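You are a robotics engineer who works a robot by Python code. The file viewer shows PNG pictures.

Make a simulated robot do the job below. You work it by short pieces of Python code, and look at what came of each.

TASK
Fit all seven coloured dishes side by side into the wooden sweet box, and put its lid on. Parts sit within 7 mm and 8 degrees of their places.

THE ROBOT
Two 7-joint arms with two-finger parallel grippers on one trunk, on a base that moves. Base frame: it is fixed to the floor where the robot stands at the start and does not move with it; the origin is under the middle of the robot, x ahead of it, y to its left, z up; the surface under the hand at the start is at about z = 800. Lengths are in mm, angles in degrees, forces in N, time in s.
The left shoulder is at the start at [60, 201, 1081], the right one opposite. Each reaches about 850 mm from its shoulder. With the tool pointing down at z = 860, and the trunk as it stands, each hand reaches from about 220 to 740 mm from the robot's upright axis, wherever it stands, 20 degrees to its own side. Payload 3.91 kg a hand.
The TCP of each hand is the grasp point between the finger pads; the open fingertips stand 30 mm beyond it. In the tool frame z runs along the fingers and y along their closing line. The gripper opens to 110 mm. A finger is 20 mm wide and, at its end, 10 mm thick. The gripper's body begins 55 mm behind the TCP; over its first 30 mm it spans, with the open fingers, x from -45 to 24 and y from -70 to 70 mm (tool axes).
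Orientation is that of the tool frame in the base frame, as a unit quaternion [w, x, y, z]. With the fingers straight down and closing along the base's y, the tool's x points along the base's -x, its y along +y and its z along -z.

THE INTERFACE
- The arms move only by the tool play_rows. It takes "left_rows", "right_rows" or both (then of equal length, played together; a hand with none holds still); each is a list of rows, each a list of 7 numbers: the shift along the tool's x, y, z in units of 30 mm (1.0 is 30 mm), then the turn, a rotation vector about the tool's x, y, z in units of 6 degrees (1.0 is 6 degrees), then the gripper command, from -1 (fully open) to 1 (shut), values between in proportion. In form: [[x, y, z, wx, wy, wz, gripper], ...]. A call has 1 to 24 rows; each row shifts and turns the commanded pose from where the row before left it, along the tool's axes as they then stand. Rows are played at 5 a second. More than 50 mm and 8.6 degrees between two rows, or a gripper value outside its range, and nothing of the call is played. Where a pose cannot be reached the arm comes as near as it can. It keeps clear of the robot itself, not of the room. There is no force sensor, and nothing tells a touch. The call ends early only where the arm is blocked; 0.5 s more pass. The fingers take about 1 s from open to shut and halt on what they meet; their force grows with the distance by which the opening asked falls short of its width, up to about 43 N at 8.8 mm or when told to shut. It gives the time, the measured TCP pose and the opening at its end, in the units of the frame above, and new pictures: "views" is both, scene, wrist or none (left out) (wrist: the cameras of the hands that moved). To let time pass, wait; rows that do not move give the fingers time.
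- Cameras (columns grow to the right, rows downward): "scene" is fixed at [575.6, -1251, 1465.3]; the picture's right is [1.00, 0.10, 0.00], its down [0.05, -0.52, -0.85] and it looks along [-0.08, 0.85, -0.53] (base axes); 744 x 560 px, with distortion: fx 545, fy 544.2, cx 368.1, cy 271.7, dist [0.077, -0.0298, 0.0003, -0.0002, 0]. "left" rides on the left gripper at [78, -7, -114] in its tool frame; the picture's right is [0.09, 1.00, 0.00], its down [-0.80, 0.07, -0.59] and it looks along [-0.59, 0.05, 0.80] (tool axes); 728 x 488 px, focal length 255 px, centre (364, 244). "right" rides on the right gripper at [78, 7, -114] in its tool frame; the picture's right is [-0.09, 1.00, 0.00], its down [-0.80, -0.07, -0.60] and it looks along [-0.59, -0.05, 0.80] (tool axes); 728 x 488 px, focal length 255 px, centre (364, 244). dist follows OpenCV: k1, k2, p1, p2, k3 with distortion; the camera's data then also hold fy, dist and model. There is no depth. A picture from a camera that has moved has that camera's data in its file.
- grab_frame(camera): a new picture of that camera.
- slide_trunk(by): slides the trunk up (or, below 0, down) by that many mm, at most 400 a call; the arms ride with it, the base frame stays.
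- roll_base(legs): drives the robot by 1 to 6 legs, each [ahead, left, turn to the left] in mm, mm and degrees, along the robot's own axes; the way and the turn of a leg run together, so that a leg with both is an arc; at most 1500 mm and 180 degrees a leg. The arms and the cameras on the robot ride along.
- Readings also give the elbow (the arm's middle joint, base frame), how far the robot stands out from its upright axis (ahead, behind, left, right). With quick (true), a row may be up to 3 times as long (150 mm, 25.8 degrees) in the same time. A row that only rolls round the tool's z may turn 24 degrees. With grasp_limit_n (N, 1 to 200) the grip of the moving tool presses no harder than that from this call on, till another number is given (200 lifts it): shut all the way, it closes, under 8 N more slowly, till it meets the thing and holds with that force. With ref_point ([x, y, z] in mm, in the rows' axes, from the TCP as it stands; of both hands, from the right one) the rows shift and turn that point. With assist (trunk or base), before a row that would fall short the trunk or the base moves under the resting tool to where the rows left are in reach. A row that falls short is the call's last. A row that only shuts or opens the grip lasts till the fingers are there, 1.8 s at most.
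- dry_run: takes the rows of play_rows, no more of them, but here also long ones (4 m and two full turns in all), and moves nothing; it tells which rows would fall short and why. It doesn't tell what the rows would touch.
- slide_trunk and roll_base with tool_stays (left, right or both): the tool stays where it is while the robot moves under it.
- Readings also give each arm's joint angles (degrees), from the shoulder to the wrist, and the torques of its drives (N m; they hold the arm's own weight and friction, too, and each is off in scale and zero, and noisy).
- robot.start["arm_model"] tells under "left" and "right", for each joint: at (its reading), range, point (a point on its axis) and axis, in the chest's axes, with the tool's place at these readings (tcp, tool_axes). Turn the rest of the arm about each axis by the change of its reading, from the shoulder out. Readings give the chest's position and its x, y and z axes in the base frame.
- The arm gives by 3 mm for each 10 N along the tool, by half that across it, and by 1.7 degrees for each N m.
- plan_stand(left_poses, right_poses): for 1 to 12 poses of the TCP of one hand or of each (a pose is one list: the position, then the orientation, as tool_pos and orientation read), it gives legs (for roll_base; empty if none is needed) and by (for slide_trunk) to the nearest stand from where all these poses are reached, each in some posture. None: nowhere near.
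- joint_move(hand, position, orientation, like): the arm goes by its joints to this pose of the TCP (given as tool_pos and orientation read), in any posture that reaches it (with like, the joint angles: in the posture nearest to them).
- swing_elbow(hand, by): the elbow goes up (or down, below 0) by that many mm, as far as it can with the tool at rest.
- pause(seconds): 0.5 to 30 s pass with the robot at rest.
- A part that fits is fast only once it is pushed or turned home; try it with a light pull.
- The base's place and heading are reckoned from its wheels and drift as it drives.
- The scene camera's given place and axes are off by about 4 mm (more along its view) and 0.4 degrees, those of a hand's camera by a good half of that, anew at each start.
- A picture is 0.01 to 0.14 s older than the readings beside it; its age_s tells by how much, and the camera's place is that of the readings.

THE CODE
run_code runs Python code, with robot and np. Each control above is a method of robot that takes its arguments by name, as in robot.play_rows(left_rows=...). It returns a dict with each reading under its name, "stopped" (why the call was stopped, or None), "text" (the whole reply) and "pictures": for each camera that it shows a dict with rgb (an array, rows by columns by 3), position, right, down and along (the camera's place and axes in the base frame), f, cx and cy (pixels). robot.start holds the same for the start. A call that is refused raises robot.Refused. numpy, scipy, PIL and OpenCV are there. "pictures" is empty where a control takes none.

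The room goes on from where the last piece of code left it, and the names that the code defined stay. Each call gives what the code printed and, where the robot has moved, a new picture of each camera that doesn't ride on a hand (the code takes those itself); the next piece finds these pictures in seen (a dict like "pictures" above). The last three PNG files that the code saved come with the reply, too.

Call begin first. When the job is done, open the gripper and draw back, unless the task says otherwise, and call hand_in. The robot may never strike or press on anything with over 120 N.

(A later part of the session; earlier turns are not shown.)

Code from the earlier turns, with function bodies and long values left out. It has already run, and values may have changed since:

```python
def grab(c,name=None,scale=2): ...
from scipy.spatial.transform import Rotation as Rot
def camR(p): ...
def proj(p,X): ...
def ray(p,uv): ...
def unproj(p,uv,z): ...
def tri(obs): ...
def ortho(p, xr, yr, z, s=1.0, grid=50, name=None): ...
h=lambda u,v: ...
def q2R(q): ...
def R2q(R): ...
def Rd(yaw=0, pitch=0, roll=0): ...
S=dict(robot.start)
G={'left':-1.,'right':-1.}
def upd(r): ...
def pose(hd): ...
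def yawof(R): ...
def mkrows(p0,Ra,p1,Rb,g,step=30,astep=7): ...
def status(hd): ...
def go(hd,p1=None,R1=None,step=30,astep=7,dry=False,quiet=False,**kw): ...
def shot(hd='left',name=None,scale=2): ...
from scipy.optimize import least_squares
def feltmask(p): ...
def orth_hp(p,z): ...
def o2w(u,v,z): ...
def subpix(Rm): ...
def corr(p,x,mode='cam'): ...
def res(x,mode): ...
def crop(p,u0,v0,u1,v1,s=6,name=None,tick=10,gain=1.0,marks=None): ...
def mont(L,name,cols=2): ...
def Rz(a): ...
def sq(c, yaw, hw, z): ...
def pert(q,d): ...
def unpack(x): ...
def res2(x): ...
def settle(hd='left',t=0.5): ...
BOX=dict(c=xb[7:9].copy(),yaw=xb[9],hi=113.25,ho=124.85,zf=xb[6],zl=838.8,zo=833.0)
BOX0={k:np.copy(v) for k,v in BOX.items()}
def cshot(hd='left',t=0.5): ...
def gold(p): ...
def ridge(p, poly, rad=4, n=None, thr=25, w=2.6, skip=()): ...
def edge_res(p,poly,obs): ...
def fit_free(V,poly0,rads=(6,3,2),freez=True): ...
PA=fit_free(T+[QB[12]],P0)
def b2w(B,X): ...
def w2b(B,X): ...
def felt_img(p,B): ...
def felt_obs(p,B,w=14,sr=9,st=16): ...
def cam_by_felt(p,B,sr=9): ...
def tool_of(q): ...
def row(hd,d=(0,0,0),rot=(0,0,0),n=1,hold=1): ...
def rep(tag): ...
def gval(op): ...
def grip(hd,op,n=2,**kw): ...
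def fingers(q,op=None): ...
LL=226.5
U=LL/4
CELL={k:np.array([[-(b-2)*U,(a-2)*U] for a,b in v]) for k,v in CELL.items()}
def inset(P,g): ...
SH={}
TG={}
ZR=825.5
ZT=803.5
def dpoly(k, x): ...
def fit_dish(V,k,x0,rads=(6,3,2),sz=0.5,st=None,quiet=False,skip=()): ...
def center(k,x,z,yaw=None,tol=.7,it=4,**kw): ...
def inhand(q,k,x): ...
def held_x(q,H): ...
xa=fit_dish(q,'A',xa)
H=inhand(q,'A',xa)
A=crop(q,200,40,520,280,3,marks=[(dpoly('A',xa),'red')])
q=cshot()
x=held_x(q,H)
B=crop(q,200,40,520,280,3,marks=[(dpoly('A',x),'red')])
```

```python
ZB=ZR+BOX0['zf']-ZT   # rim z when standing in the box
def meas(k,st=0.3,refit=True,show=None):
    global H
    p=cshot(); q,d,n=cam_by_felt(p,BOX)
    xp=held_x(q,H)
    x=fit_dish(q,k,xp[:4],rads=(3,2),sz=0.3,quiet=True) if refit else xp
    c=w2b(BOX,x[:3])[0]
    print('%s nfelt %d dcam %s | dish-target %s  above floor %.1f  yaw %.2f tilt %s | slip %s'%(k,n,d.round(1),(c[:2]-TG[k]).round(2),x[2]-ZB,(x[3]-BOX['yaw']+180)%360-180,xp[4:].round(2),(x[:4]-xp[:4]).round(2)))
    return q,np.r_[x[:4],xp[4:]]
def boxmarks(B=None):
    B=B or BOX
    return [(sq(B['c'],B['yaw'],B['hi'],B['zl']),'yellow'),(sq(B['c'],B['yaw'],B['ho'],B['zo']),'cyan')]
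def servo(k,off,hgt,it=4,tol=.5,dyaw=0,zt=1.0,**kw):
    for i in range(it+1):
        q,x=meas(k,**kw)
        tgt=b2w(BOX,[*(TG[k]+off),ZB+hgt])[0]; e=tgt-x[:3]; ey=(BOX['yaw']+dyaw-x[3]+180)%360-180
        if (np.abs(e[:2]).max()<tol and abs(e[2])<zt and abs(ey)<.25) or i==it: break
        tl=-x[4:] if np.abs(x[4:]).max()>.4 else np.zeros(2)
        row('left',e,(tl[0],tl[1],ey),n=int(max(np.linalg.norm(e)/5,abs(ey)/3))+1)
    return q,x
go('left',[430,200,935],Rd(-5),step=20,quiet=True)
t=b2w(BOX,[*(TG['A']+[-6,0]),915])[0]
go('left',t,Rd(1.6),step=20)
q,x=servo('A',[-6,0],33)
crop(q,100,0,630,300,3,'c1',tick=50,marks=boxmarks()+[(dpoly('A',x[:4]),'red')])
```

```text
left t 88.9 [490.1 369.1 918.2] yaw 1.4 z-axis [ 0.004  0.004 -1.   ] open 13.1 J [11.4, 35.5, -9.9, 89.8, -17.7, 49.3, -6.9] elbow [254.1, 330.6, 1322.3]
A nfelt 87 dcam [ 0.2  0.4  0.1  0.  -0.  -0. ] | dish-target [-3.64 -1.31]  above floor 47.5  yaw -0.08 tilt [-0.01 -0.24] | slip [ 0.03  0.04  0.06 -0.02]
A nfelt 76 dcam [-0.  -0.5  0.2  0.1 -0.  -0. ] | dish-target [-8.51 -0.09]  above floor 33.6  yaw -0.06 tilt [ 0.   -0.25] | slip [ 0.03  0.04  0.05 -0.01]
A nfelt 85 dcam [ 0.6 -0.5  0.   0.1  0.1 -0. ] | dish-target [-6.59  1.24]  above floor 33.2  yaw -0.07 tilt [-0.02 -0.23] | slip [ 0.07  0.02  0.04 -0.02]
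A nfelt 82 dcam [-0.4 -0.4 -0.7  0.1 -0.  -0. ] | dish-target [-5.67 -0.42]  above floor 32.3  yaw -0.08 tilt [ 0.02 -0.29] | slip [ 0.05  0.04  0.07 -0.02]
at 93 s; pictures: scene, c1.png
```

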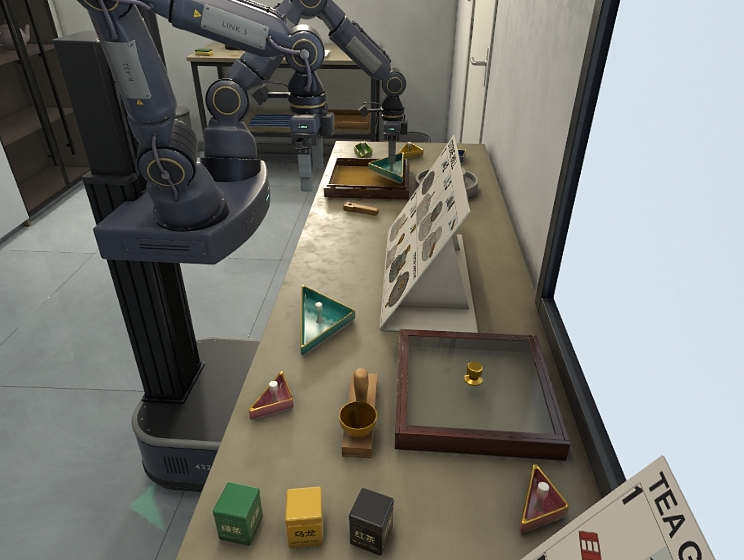

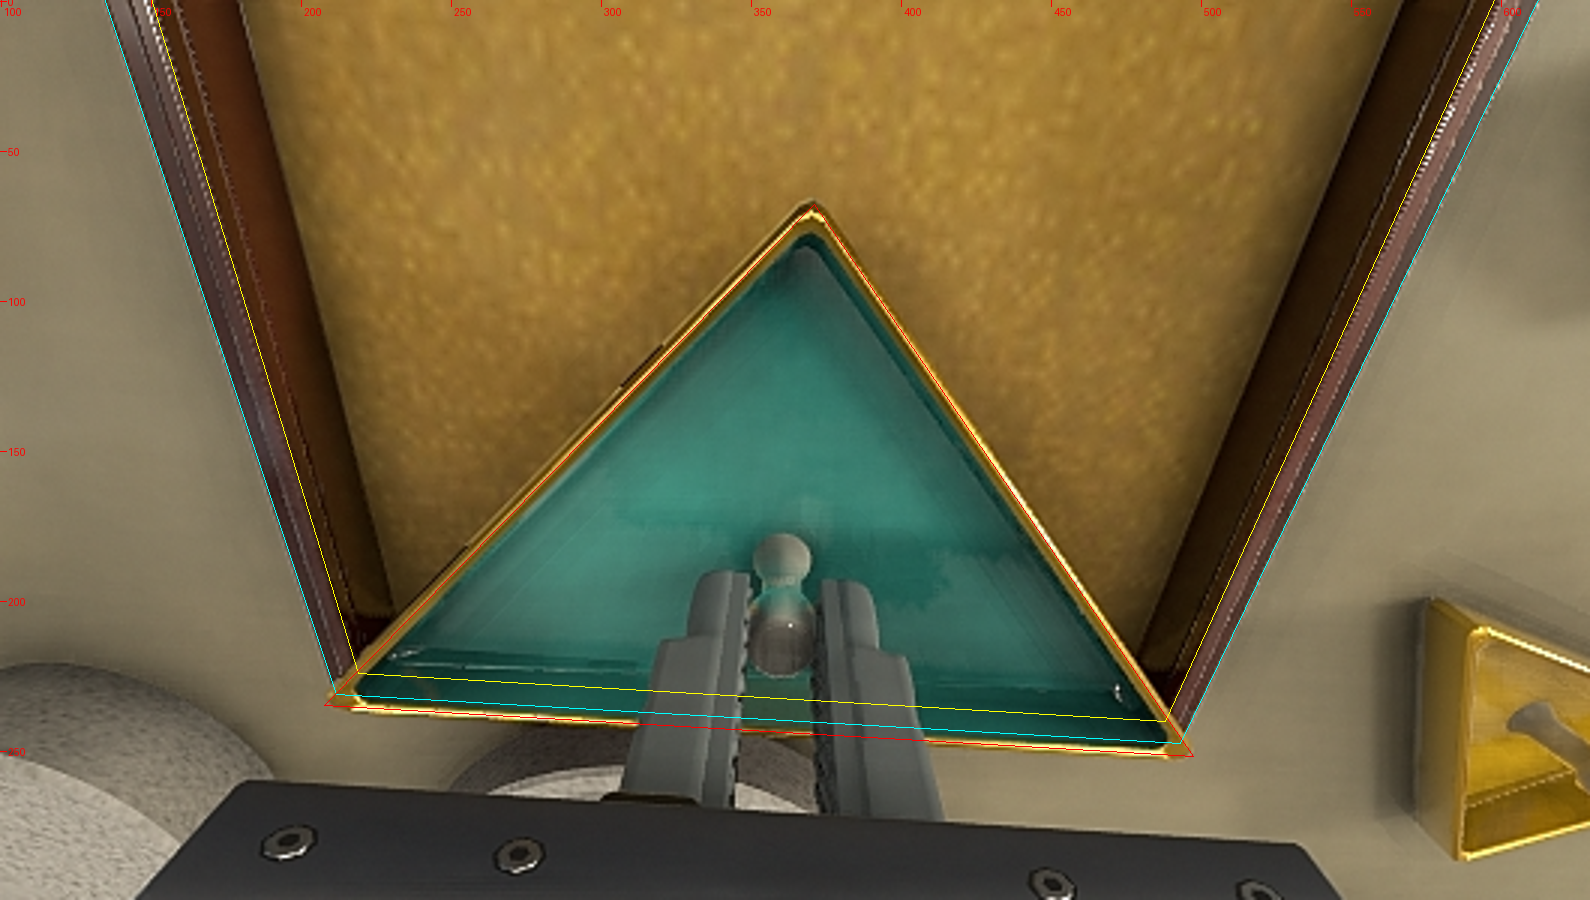

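```python
def servo(k,off,hgt,it=4,tol=.5,dyaw=0,zt=1.0,gain=.65,**kw):
    for i in range(it+1):
        q,x=meas(k,**kw)
        tgt=b2w(BOX,[*(TG[k]+off),ZB+hgt])[0]; e=tgt-x[:3]; ey=(BOX['yaw']+dyaw-x[3]+180)%360-180
        if (np.abs(e[:2]).max()<tol and abs(e[2])<zt and abs(ey)<.25) or i==it: break
        tl=-x[4:]*.8 if np.abs(x[4:]).max()>.45 else np.zeros(2)
        e=e-np.clip(e*(1-gain),-.8,.8)
        row('left',e,(tl[0],tl[1],ey),n=int(max(np.linalg.norm(e)/4,abs(ey)/3))+1)
    return q,x
q,x=servo('A',[-5,0],15,it=1)
q,x=servo('A',[-3,0],3,it=2)
crop(q,100,0,630,300,3,'c1',tick=50,marks=boxmarks()+[(dpoly('A',x[:4]),'red')])
```

```text
A nfelt 76 dcam [ 0.1 -0.3 -0.6  0.1  0.1 -0.1] | dish-target [-5.57 -0.36]  above floor 32.3  yaw -0.08 tilt [ 0.01 -0.2 ] | slip [ 0.03  0.05  0.04 -0.02]
A nfelt 75 dcam [ 0.2  0.8 -0.4  0.   0.  -0. ] | dish-target [-4.83 -1.62]  above floor 15.6  yaw 0.27 tilt [-0.27 -0.19] | slip [ 0.06 -0.02  0.01  0.07]
A nfelt 75 dcam [ 0.2  0.8 -0.4  0.   0.  -0. ] | dish-target [-4.81 -1.63]  above floor 15.6  yaw 0.27 tilt [-0.25 -0.2 ] | slip [ 0.06 -0.02  0.01  0.07]
A nfelt 75 dcam [-0.3 -0.2 -0.1  0.  -0.1  0. ] | dish-target [-4.47  0.38]  above floor 3.9  yaw 0.28 tilt [-0.25 -0.3 ] | slip [ 0.07  0.03 -0.03  0.08]
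A nfelt 77 dcam [-0.1  0.3 -0.2  0.1 -0.  -0.1] | dish-target [-3.25 -0.09]  above floor 3.5  yaw -0.23 tilt [-0.2  -0.09] | slip [ 0.05  0.06 -0.09  0.03]
at 99 s; pictures: scene, c1.png
```

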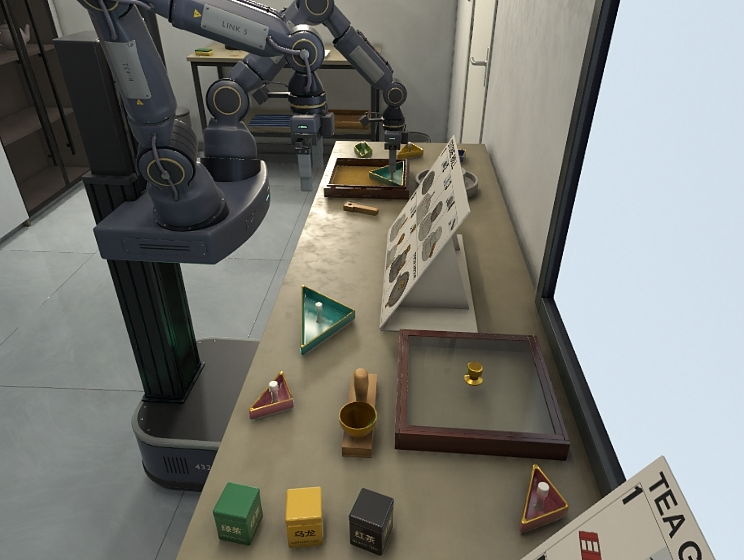

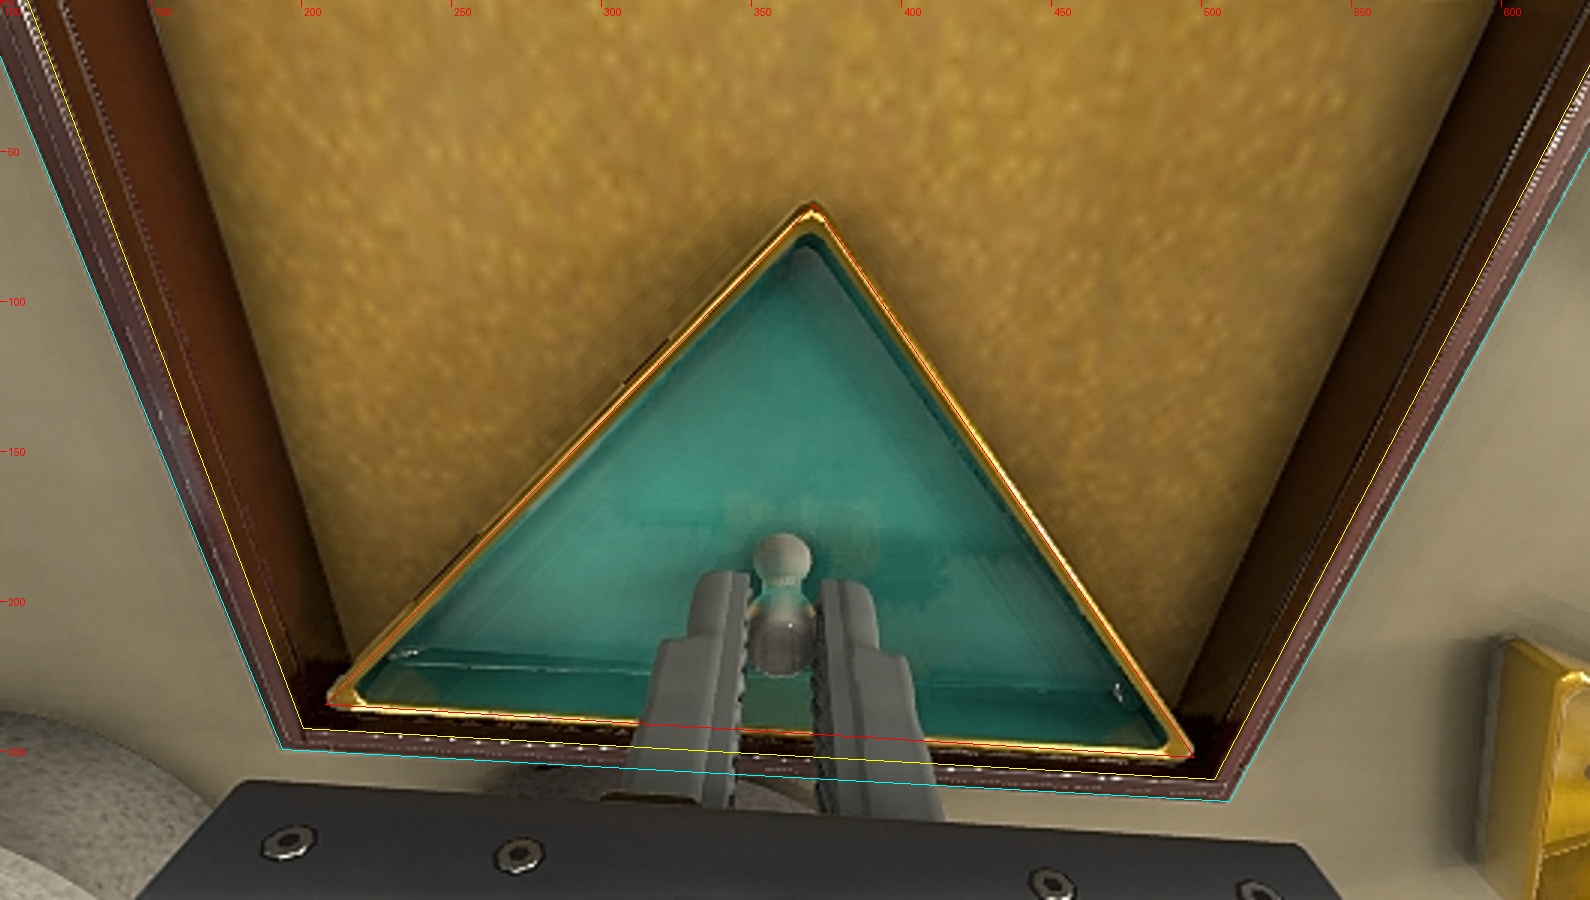

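```python
q,x=servo('A',[0.5,0],1.8,it=3,tol=.4)
for i in range(3):
    row('left',(0,0,-1.2)); q,x=meas('A'); print(S['left_joint torques'])
crop(q,150,30,570,290,4,'c1',tick=50)
```

```text
A nfelt 77 dcam [-0.   0.3 -0.2  0.1 -0.  -0. ] | dish-target [-3.21 -0.09]  above floor 3.5  yaw -0.23 tilt [-0.21 -0.08] | slip [ 0.05  0.06 -0.09  0.03]
A nfelt 75 dcam [ 0.5  0.2  0.1 -0.  -0.  -0.1] | dish-target [0.49 0.31]  above floor 3.3  yaw -0.24 tilt [-0.25 -0.12] | slip [ 0.02  0.07 -0.18  0.05]
A nfelt 78 dcam [-0.1  0.5 -0.3 -0.  -0.1 -0.1] | dish-target [0.63 0.32]  above floor 3.2  yaw -0.20 tilt [-0.23 -0.03] | slip [ 0.03  0.09 -0.26 -0.15]
A nfelt 75 dcam [ 0.   0.4 -0.3 -0.  -0.  -0. ] | dish-target [0.59 0.25]  above floor 3.3  yaw -0.19 tilt [-0.2  -0.08] | slip [-0.04  0.05 -0.16 -0.23]
A nfelt 80 dcam [ 0.2 -0.3 -0.6  0.  -0.  -0. ] | dish-target [0.53 0.15]  above floor 3.4  yaw -0.20 tilt [-0.18 -0.17] | slip [-0.07  0.   -0.05 -0.28]
[-4.74, -11.66, 1.49, -1.93, 0.41, -0.1, 0.13]
A nfelt 76 dcam [ 0.2 -0.4 -0.6  0.  -0.  -0. ] | dish-target [0.53 0.15]  above floor 3.4  yaw -0.19 tilt [-0.17 -0.18] | slip [-0.09  0.02 -0.04 -0.29]
[-3.76, -11.2, 0.77, -2.35, 0.25, -0.25, 0.01]
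A nfelt 77 dcam [ 0.2 -0.3 -0.6 -0.  -0.1 -0. ] | dish-target [0.53 0.13]  above floor 3.5  yaw -0.19 tilt [-0.19 -0.19] | slip [-0.1  -0.   -0.02 -0.32]
[-4.67, -9.98, 1.69, -1.85, 0.38, -0.43, 0.09]
at 106 s; pictures: scene, c1.png
```

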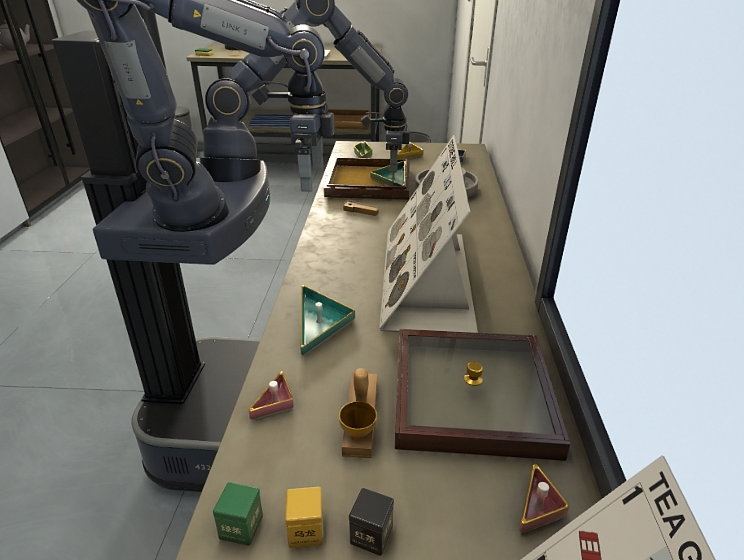

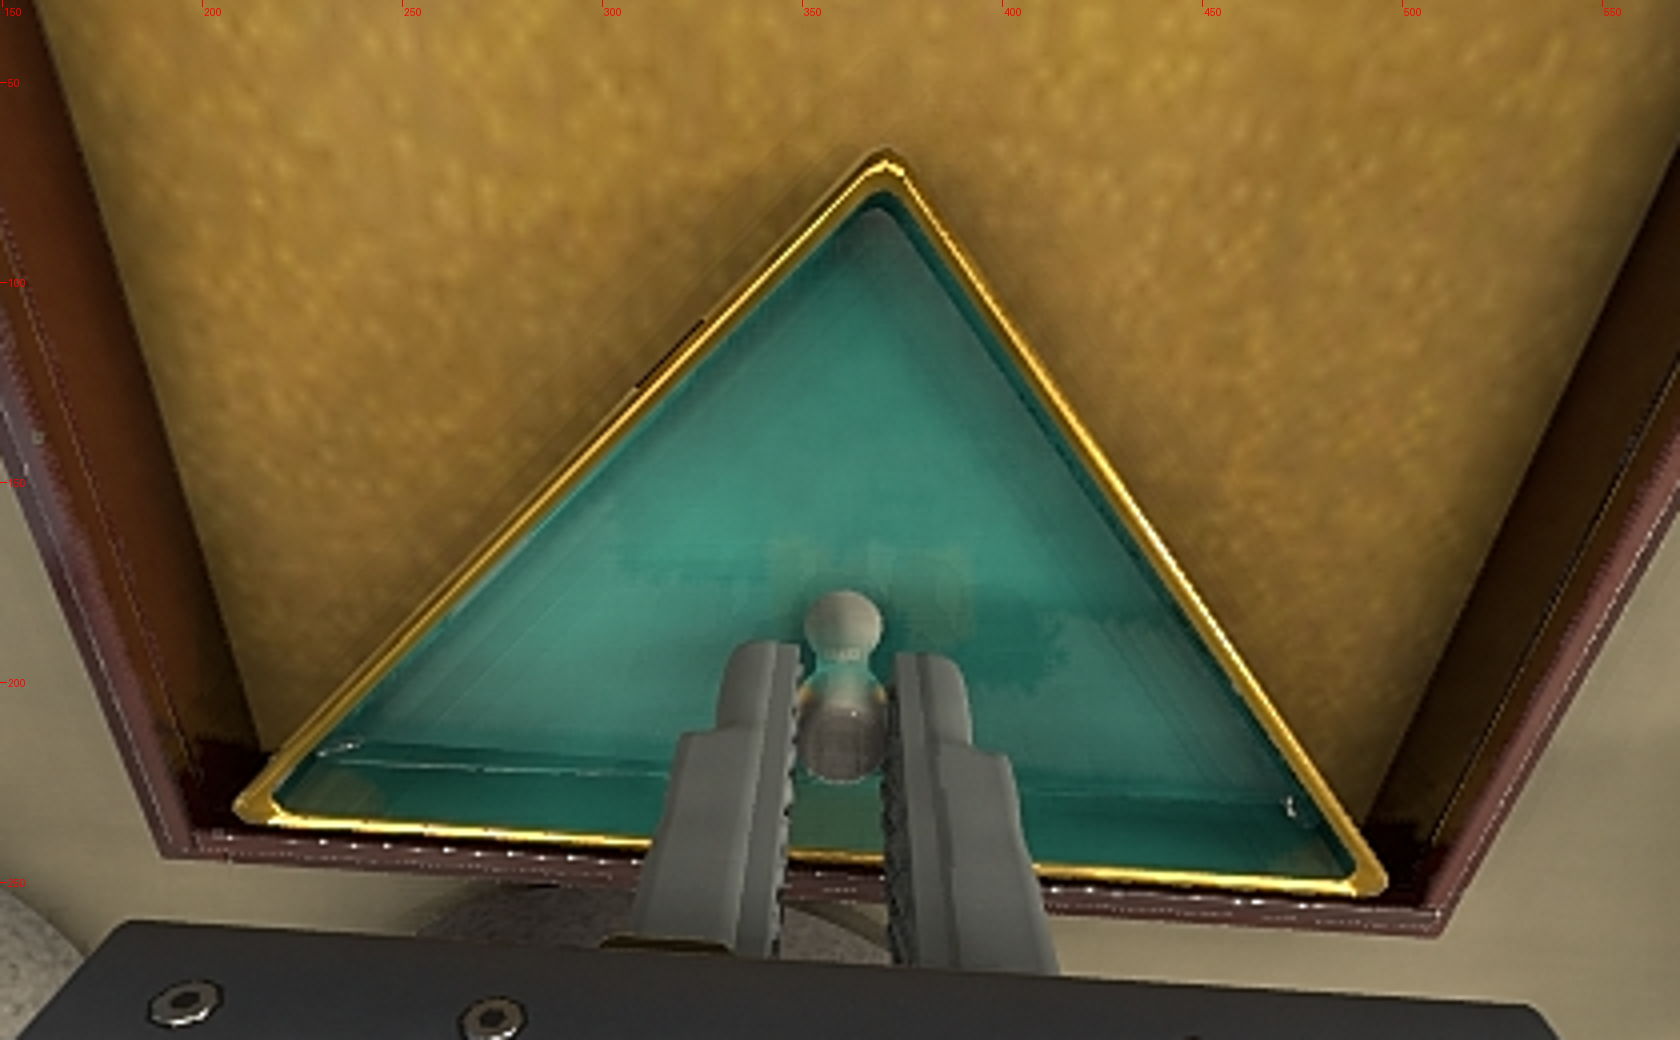

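```python
ZB+=3.4; ZT=800.1
row('left',(0,0,5.5),n=2); q,x=meas('A')
grip('left',34,3)
q,x=meas('A')
row('left',(0,0,40),n=3)
PL={}
def survey(keys,name='c1',P=None,R=None):
    go('left',b2w(BOX,[-15,0,975])[0] if P is None else P,Rd(BOX['yaw'],6) if R is None else R,quiet=True)
    p=cshot(); q,d,n=cam_by_felt(p,BOX); print('felt',n,d.round(2)); mk=boxmarks()
    for k in keys:
        x0=np.r_[b2w(BOX,[*TG[k],ZB])[0],BOX['yaw']]
        x=fit_dish(q,k,x0,rads=(2.5,2,1.5),sz=1,quiet=True); c=w2b(BOX,x[:3])[0]
        PL[k]=np.r_[c,x[3]-BOX['yaw']]; print(k,'off',(c[:2]-TG[k]).round(2),'dz %.1f yaw %.2f'%(x[2]-ZB,x[3]-BOX['yaw']))
    crop(q,190,30,530,285,4,name,tick=50)
    return q
G['left']=-1
q=survey(['A'])
```

```text
A nfelt 74 dcam [ 0.5  0.4 -0.2 -0.1  0.  -0.1] | dish-target [-0.64 -0.65]  above floor 0.1  yaw -0.14 tilt [-0.25 -0.13] | slip [-0.09  0.02 -0.03 -0.33]
opening 34.1
A nfelt 76 dcam [-0.4  0.1 -0.3  0.  -0.  -0.1] | dish-target [-0.56 -0.58]  above floor -0.1  yaw -0.11 tilt [-0.24 -0.12] | slip [ 0.44 -0.25  1.33 -0.31]
felt 196 [-0.21 -0.01  0.4  -0.   -0.06 -0.01]
A off [-0.68 -0.4 ] dz -0.0 yaw 0.03
at 112 s; pictures: scene, c1.png
```

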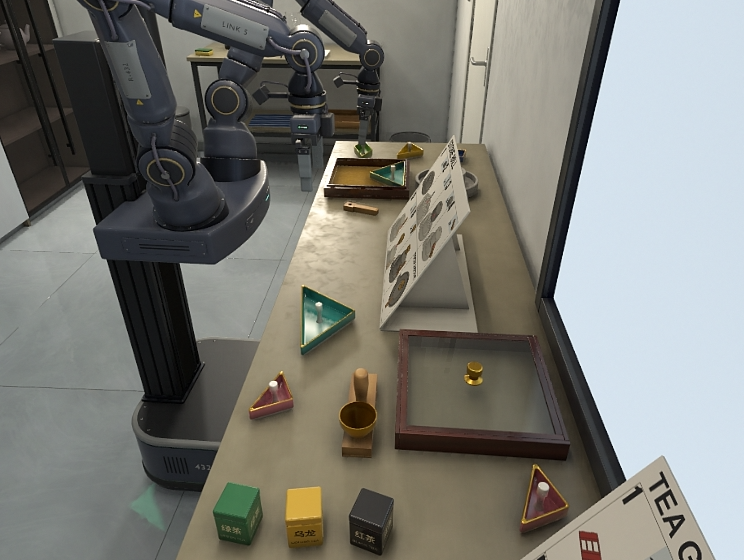

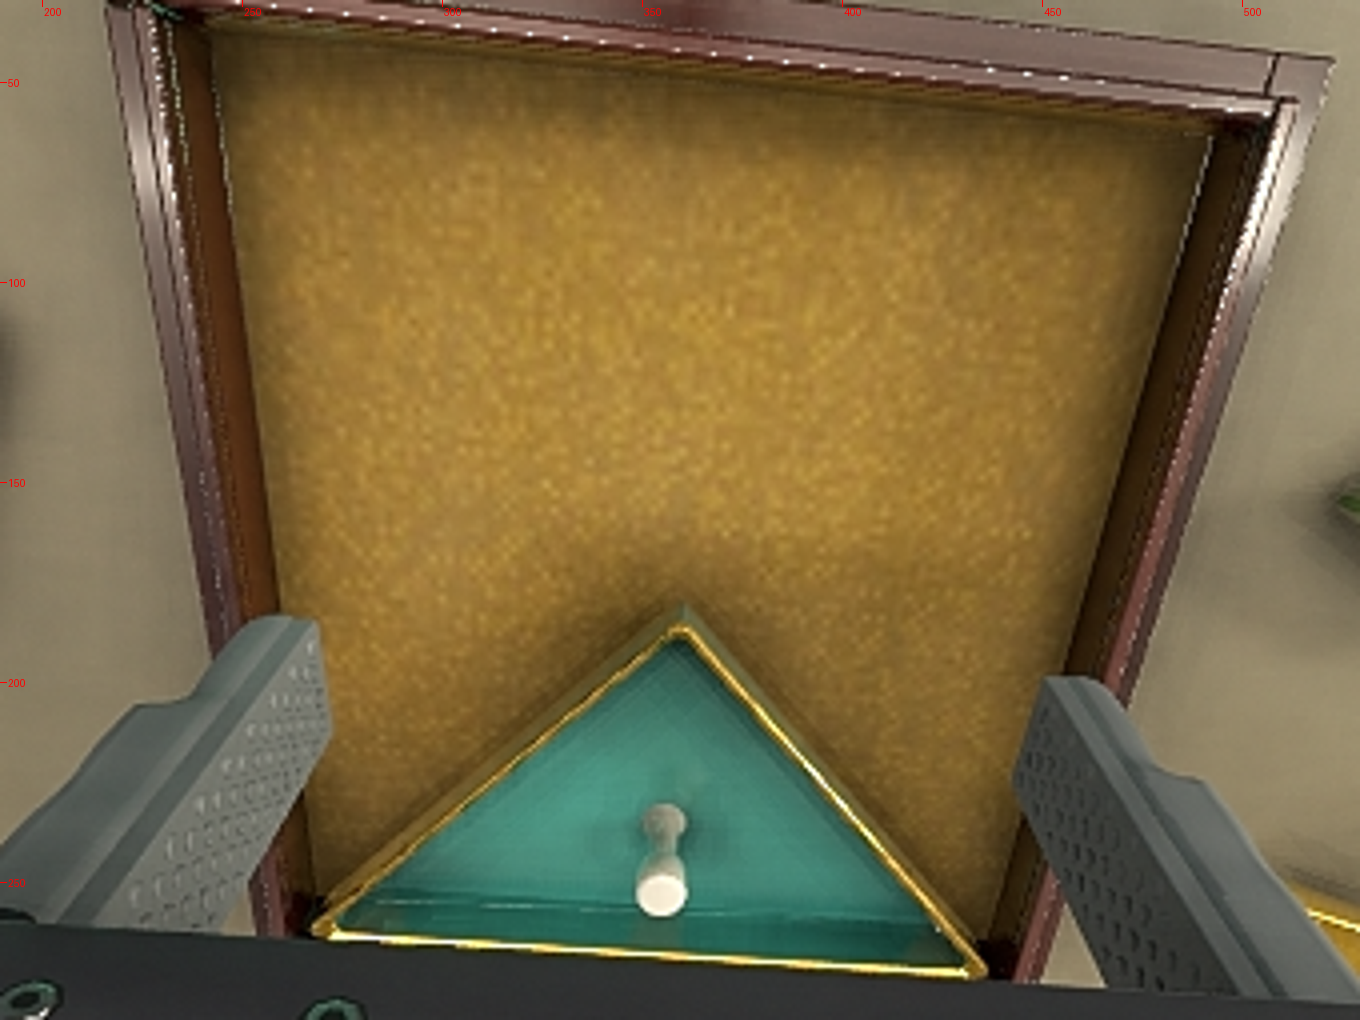

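```python
def regrip(k,hyaw,x0=None):
    global H
    x=np.r_[b2w(BOX,PL[k][:3])[0],BOX['yaw']+PL[k][3]]
    G['left']=gval(34)
    go('left',[x[0],x[1],910],Rd(hyaw),quiet=True)
    for i in range(5):
        p=cshot(); q,d,n=cam_by_felt(p,BOX); x=fit_dish(q,k,[x[0],x[1],ZB,x[3]],rads=(2.5,2),quiet=True); t,R=tool_of(q)
        e=np.array([x[0],x[1],ZB+36])-t; print('regrip err',e.round(1))
        if np.abs(e).max()<.8 or i==4: break
        row('left',e-np.clip(e*.35,-.8,.8),n=int(np.linalg.norm(e)/8)+1)
    grip('left',0,3)
    p=cshot(); q,d,n=cam_by_felt(p,BOX); x=fit_dish(q,k,[x[0],x[1],ZB,x[3]],rads=(2.5,2),quiet=True); H=inhand(q,k,x); print('H',H[0].round(1))
regrip('A',1.6)
q,x=meas('A')
for i in range(4):
    row('left',(0.9,0,0.3 if i==0 else 0)); q,x=meas('A')
```

```text
regrip err [ -0.   -2.  -37.4]
regrip err [ 2.9 -1.4  0.1]
regrip err [0.3 0.5 0.4]
opening 13.1
H [-0.9  0.3 36.2]
A nfelt 71 dcam [ 0.2 -0.2 -0.3 -0.  -0.1 -0.1] | dish-target [-0.25 -0.54]  above floor -0.0  yaw -0.10 tilt [0.03 0.04] | slip [-0.01  0.05 -0.02  0.  ]
A nfelt 77 dcam [-0.7  0.2  0.4 -0.  -0.1 -0.1] | dish-target [ 0.48 -0.42]  above floor 0.0  yaw -0.09 tilt [-0.03  0.08] | slip [ 0.01  0.05 -0.06  0.03]
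A nfelt 78 dcam [-0.2 -1.3 -0.2  0.  -0.1 -0.1] | dish-target [ 1.47 -1.19]  above floor 0.0  yaw -0.08 tilt [-0.03  0.05] | slip [-0.    0.05 -0.05  0.04]
A nfelt 77 dcam [ 0.3 -0.4 -0.6 -0.   0.  -0. ] | dish-target [ 1.53 -1.16]  above floor -0.2  yaw -0.08 tilt [-0.04  0.27] | slip [ 0.03  0.07 -0.23  0.03]
A nfelt 78 dcam [ 0.2 -0.5  0.4 -0.1 -0.1 -0. ] | dish-target [ 1.54 -1.12]  above floor -0.1  yaw -0.08 tilt [-0.07  0.55] | slip [ 0.04  0.07 -0.43  0.03]
at 124 s; pictures: scene
```

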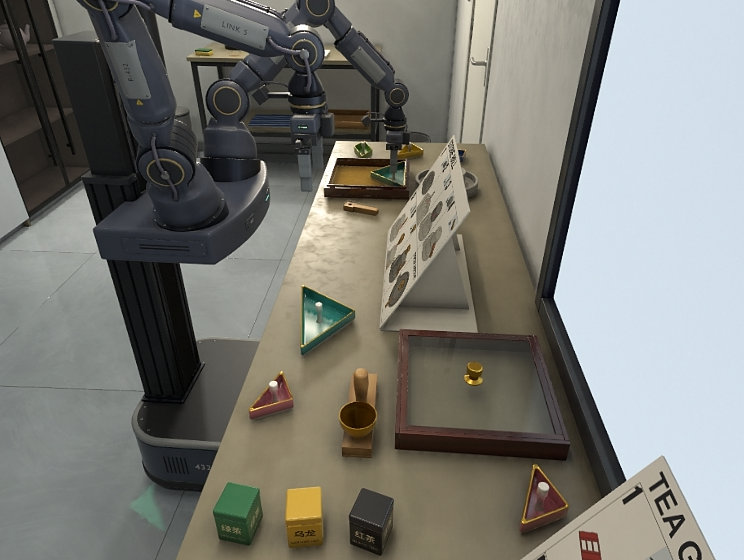

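```python
row('left',(-1.0,1.2,0)); q,x=meas('A')
grip('left',34,3); row('left',(0,0,40),n=3)
q=survey(['A'])
# green: dish yaw relative to its layout orientation
print(SH['G'][:,:2].round(1))
xg=np.array([374.1,626.6,ZR,21.1])
go('left',[374,626,935],Rd(21.1),quiet=True)
q,xg=center('G',xg,890,it=2)
crop(q,200,40,520,280,4,'c2',marks=fingers(q)+[(dpoly('G',xg),'red')]); status('left')
```

```text
A nfelt 77 dcam [ 0.1 -0.5  0.4 -0.1 -0.1 -0. ] | dish-target [ 1.52 -1.09]  above floor -0.1  yaw -0.07 tilt [-0.08  0.43] | slip [ 0.05  0.07 -0.36  0.04]
opening 34.1
felt 174 [ 0.24  0.24 -0.08  0.01 -0.05  0.12]
A off [ 1.35 -1.01] dz -0.0 yaw -0.06
[[-25.7 -78.7]
 [ 25.7 -27.2]
 [ 25.7  78.7]
 [-25.7  27.2]]
G fit [375.06 625.52 823.9   21.08] n/edge [[24, 35, 24, 35]] mad 0.07
 tool [377.6 626.4 937.1] err [ -2.5  -0.8 -47.1] tilt [-0.05 -0.19 -0.  ]
G fit [373.13 625.53 824.46  21.1 ] n/edge [[22, 25, 24, 34]] mad 0.08
 tool [371.5 626.1 887.5] err [ 1.6 -0.5  2.5] tilt [-0.07 -0.21 -0.  ]
left t 133.9 [371.9 626.2 886.9] yaw 21.0 z-axis [-0.002  0.002 -1.   ] open 34.1 J [43.4, 38.9, -14.1, 71.9, -4.1, 53.9, -30.3] elbow [215.1, 425.6, 1277.3]
at 134 s; pictures: scene, c1.png, c2.png
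```

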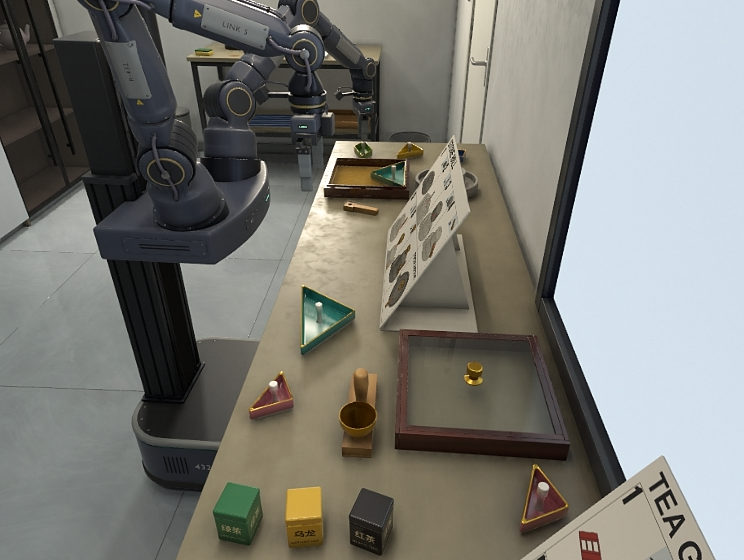

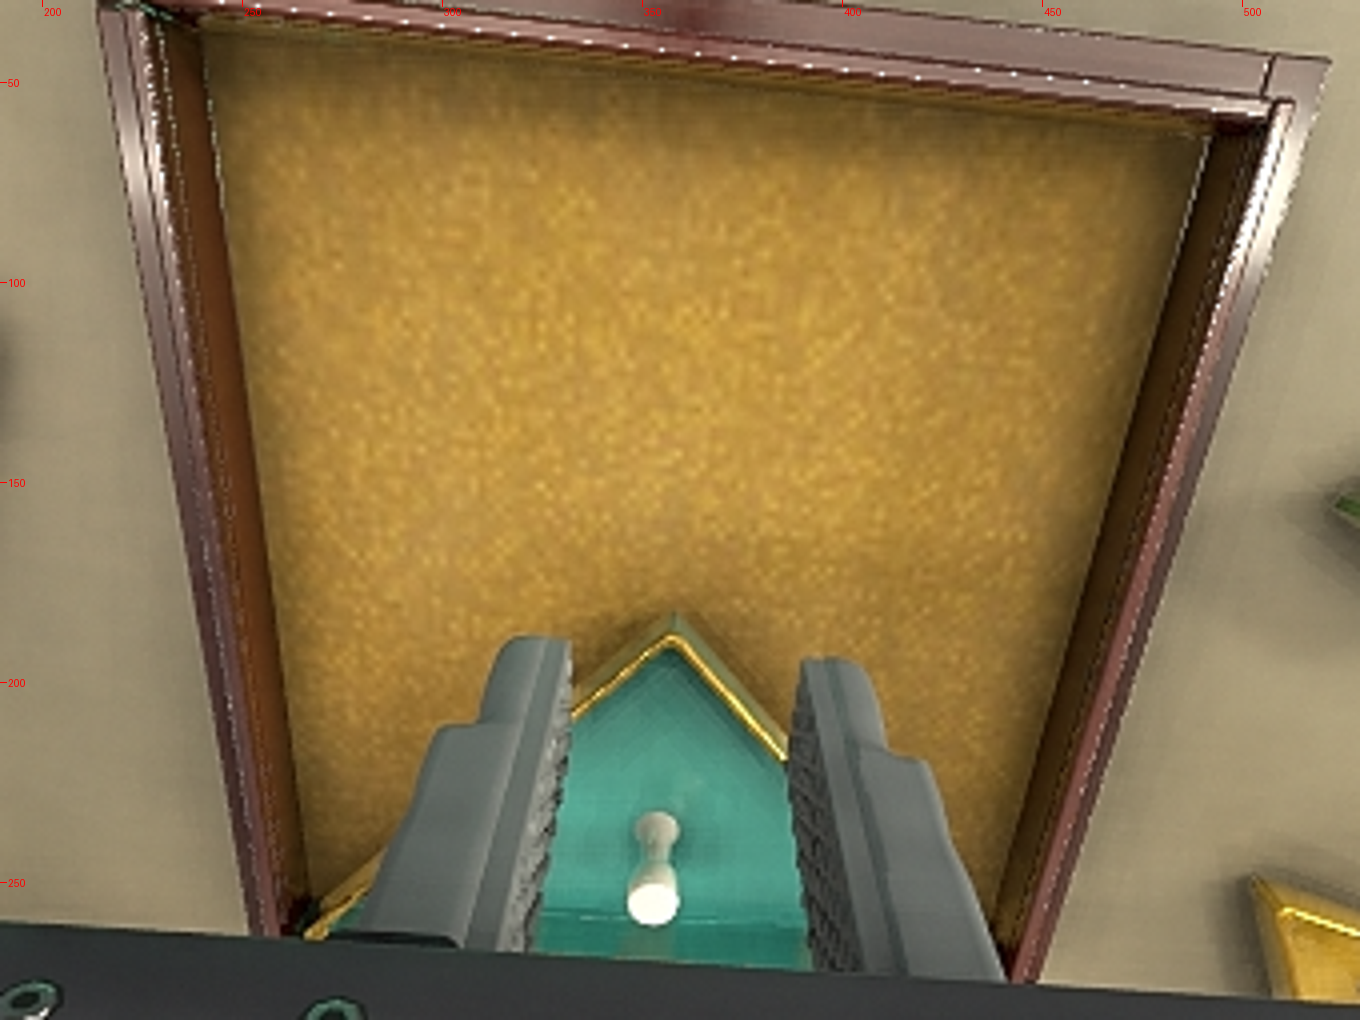

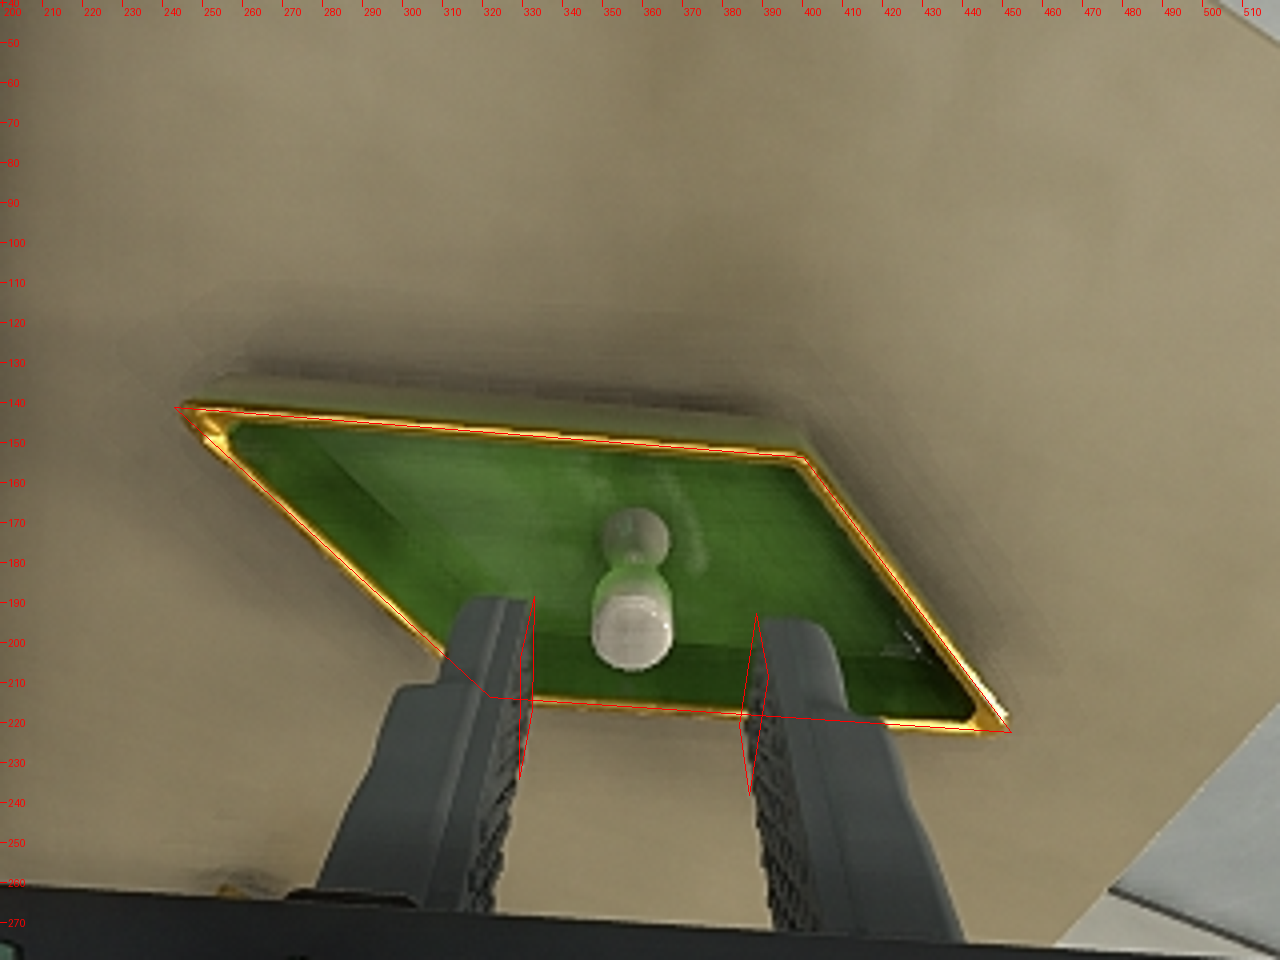

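```python
def pick(k,x,lift=75,**kw):
    global H
    for i in range(5):
        q=cshot(); x=fit_dish(q,k,[x[0],x[1],ZR,x[3]],rads=(4,2.5,2),quiet=True,**kw); t,R=tool_of(q)
        e=np.array([x[0],x[1],x[2]+36.2])-t; tl=np.degrees(np.cross(R[:,2],[0,0,-1])); print('pick',x.round(1),'err',e.round(1),'tilt',tl[:2].round(2))
        if np.abs(e).max()<.8 or i==4: break
        row('left',e-np.clip(e*.35,-.8,.8),tl*.8 if np.abs(tl).max()>.45 else (0,0,0),n=int(np.linalg.norm(e)/8)+1)
    assert np.abs(e).max()<2.5
    grip('left',0,3)
    q=cshot(); x=fit_dish(q,k,x,rads=(3,2),**kw); H=inhand(q,k,x); print('H',H[0].round(1))
    A=crop(q,220,80,500,280,3,marks=[(dpoly(k,x),'red')])
    row('left',(0,0,15),n=3,hold=0); row('left',(0,0,lift-15),n=int(lift/20))
    q=cshot(); xp=held_x(q,H); x2=fit_dish(q,k,xp[:4],rads=(3,2),quiet=True); print('slip',(x2-xp[:4]).round(2),'tilt',xp[4:].round(2)); status('left')
    B=crop(q,220,80,500,280,3,marks=[(dpoly(k,xp),'red')]); mont([A,B],'m')
    return xp
def over(k,off,z=925,step=20):
    # tool pose that puts the held dish at its place (+off), tool height z
    Rw=Rz(BOX['yaw']); R=Rw@H[1].T; R=Rd(yawof(R))
    c=b2w(BOX,[*(TG[k]+off),0])[0]; t=c-R@H[0]; t[2]=z
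    go('left',t,R,step=step,astep=6)
xg=pick('G',xg)
over('G',[5,4])
q,x=servo('G',[5,4],36,it=2,tol=1,zt=2)
crop(q,100,0,630,300,3,'c1',tick=50,marks=boxmarks()+[(dpoly('G',x[:4]),'red')])
```

```text
pick [373.1 625.5 824.4  21.1] err [  1.6  -0.6 -26.9] tilt [-0.07 -0.21]
pick [372.6 626.3 824.4  21.1] err [ 0.7 -0.9 -0.7] tilt [-0.04 -0.2 ]
pick [373.5 625.5 824.5  21.1] err [ 0.6  0.5 -0.7] tilt [-0.05 -0.22]
opening 12.7
G fit [372.96 625.9  824.5   20.93] n/edge [[24, 19, 24, 34]] mad 0.12
H [-0.6  0.5 36.7]
slip [ 0.05 -0.07  0.    0.05] tilt [-0.14 -0.16]
left t 142.0 [374.1 625.6 936.6] yaw 20.8 z-axis [ 0.  0. -1.] open 12.7 J [41.8, 34.2, -14.3, 70.7, -4.6, 59.8, -29.9] elbow [203.2, 414.0, 1296.9]
left t 145.5 [342.3 339.2 926.6] yaw 1.8 z-axis [-0.002  0.004 -1.   ] open 12.7 J [9.9, 16.1, -13.4, 121.7, -25.2, 37.4, -1.3] elbow [151.6, 330.2, 1380.9]
G nfelt 34 dcam [ 0.4  0.7 -0.1 -0.   0.1  0. ] | dish-target [7.54 3.44]  above floor 52.5  yaw 0.51 tilt [0.03 0.16] | slip [ 0.03  0.29 -0.36  0.27]
G nfelt 31 dcam [ 0.1  1.  -0.3 -0.   0.   0. ] | dish-target [5.84 5.3 ]  above floor 35.3  yaw 0.02 tilt [-0.03  0.13] | slip [-0.09  0.42 -0.03  0.26]
G nfelt 30 dcam [-0.9  0.6 -0.3  0.   0.   0.1] | dish-target [4.64 4.59]  above floor 36.0  yaw 0.01 tilt [-0.02  0.15] | slip [-0.09  0.41 -0.02  0.25]
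at 149 s; pictures: scene, m.png, c1.png
```

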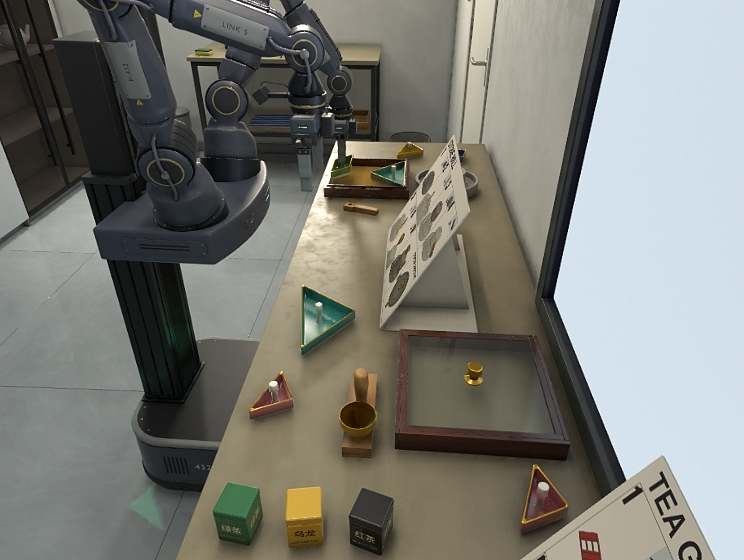

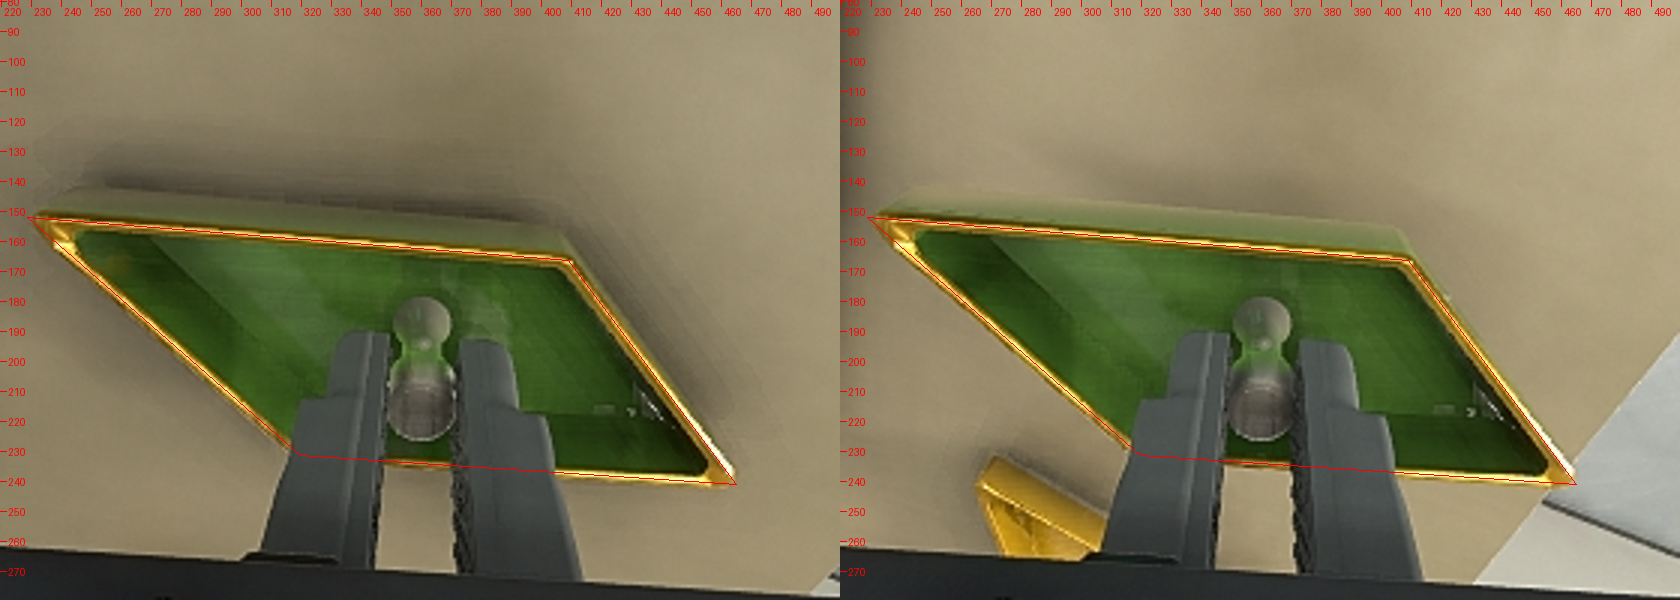

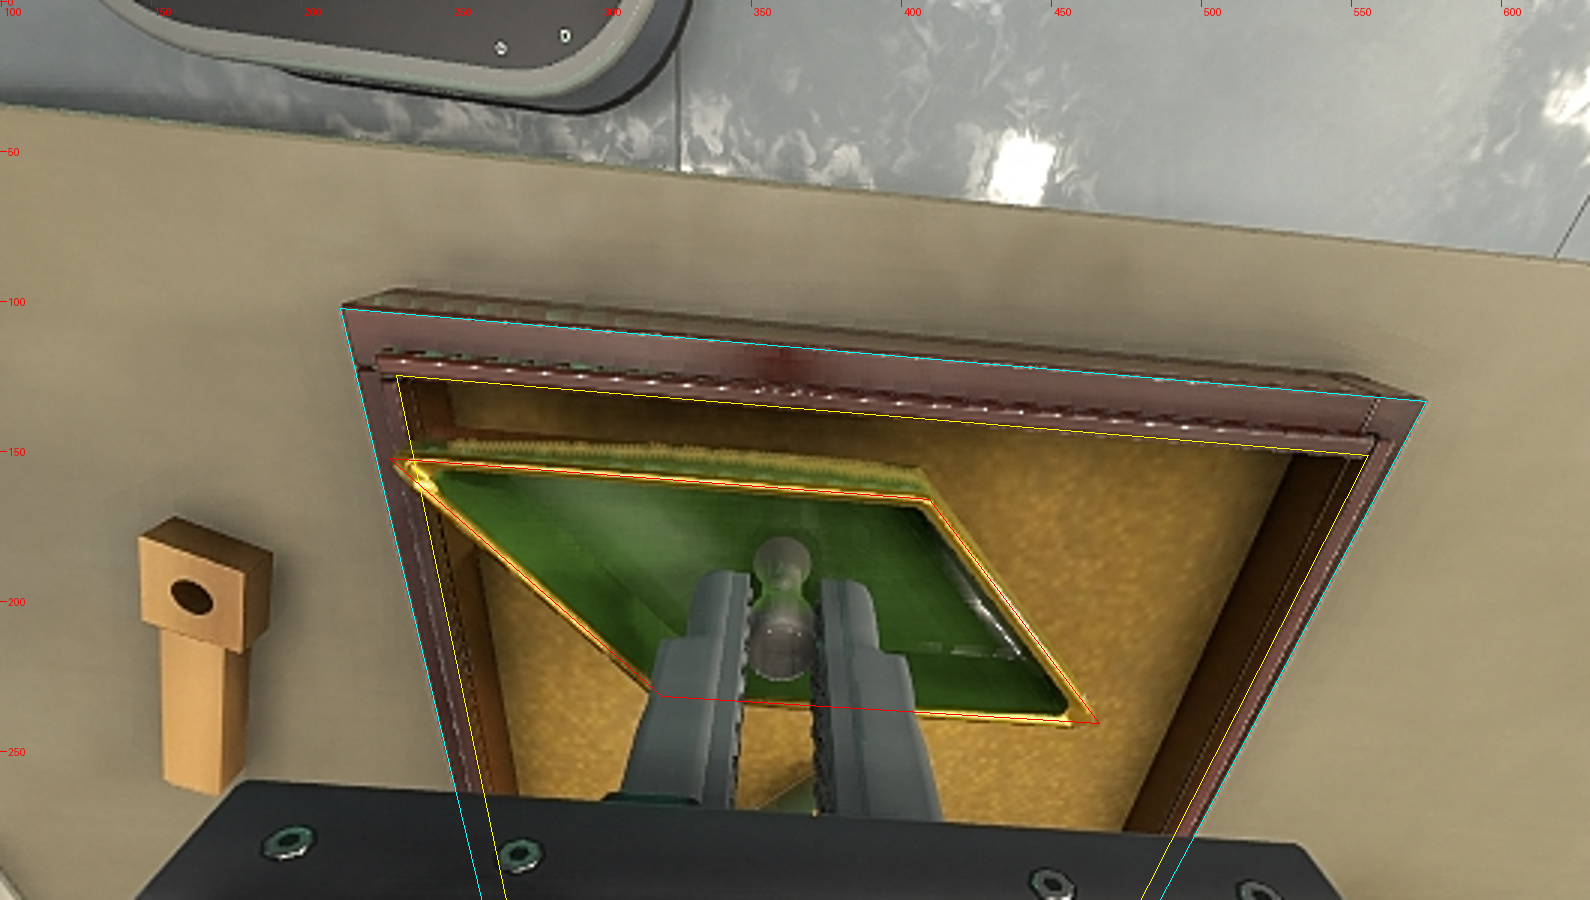

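```python
def setdown(k,**kw):
    for i in range(4):
        q,x=meas(k,**kw)
        hgt=x[2]-ZB
        if hgt<.45: break
        row('left',(0,0,-min(hgt+.4,2.5)))
    return q,x
q,x=servo('G',[4,3],16,it=1)
q,x=servo('G',[2,1],2.5,it=1)
q,x=servo('G',[-1.0,-0.5],1.2,it=4,tol=.4)
q,x=setdown('G')
crop(q,150,80,600,290,3,'c1',tick=50)
```

```text
G nfelt 29 dcam [-1.   0.6 -0.3  0.   0.   0. ] | dish-target [4.59 4.59]  above floor 36.0  yaw -0.01 tilt [-0.03  0.15] | slip [-0.09  0.38 -0.02  0.25]
G nfelt 30 dcam [-0.4  0.1 -1.2 -0.   0.   0. ] | dish-target [4.83 3.22]  above floor 16.9  yaw -0.06 tilt [-0.03  0.18] | slip [-0.06  0.43 -0.02  0.2 ]
G nfelt 30 dcam [-0.4  0.1 -1.2 -0.  -0.   0. ] | dish-target [4.9  3.25]  above floor 17.0  yaw -0.06 tilt [-0.04  0.16] | slip [-0.05  0.45 -0.02  0.2 ]
G nfelt 32 dcam [ 0.2 -0.8 -0.1 -0.   0.   0.1] | dish-target [1.29 1.07]  above floor 3.2  yaw -0.10 tilt [-0.01  0.16] | slip [-0.02  0.43 -0.04  0.12]
G nfelt 32 dcam [ 0.2 -0.9 -0.1  0.   0.   0.1] | dish-target [1.3  1.03]  above floor 3.3  yaw -0.09 tilt [0.01 0.17] | slip [-0.03  0.42 -0.06  0.13]
G nfelt 34 dcam [-0.1 -0.1 -0.7 -0.   0.   0. ] | dish-target [0.27 0.16]  above floor 2.3  yaw -0.14 tilt [-0.02  0.15] | slip [ 0.05  0.5  -0.03  0.11]
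G nfelt 29 dcam [ 0.5  0.5 -0.9 -0.   0.1  0. ] | dish-target [0.2  0.39]  above floor 0.9  yaw 0.44 tilt [-0.05  0.19] | slip [ 0.19  0.49 -0.37  0.2 ]
G nfelt 29 dcam [ 0.2 -0.2 -0.7 -0.  -0.   0.1] | dish-target [0.01 0.3 ]  above floor 1.0  yaw 0.13 tilt [-0.07 -0.03] | slip [ 0.19  0.52 -0.31  0.25]
G nfelt 31 dcam [ 0.2  0.9 -0.8 -0.  -0.   0.1] | dish-target [-0.03  0.06]  above floor 1.4  yaw 0.02 tilt [ 0.01 -0.03] | slip [ 0.14  0.6  -0.04  0.15]
G nfelt 31 dcam [ 0.3  0.9 -0.7 -0.   0.   0.1] | dish-target [ 0.06 -0.05]  above floor 1.1  yaw 0.09 tilt [ 0.03 -0.01] | slip [ 0.2   0.53 -0.34  0.22]
G nfelt 29 dcam [-0.7  0.4 -0.2 -0.   0.   0.1] | dish-target [-0.01 -0.77]  above floor 0.0  yaw 0.09 tilt [-0.02 -0.16] | slip [ 0.16  0.54 -0.21  0.25]
at 160 s; pictures: scene, c1.png
```

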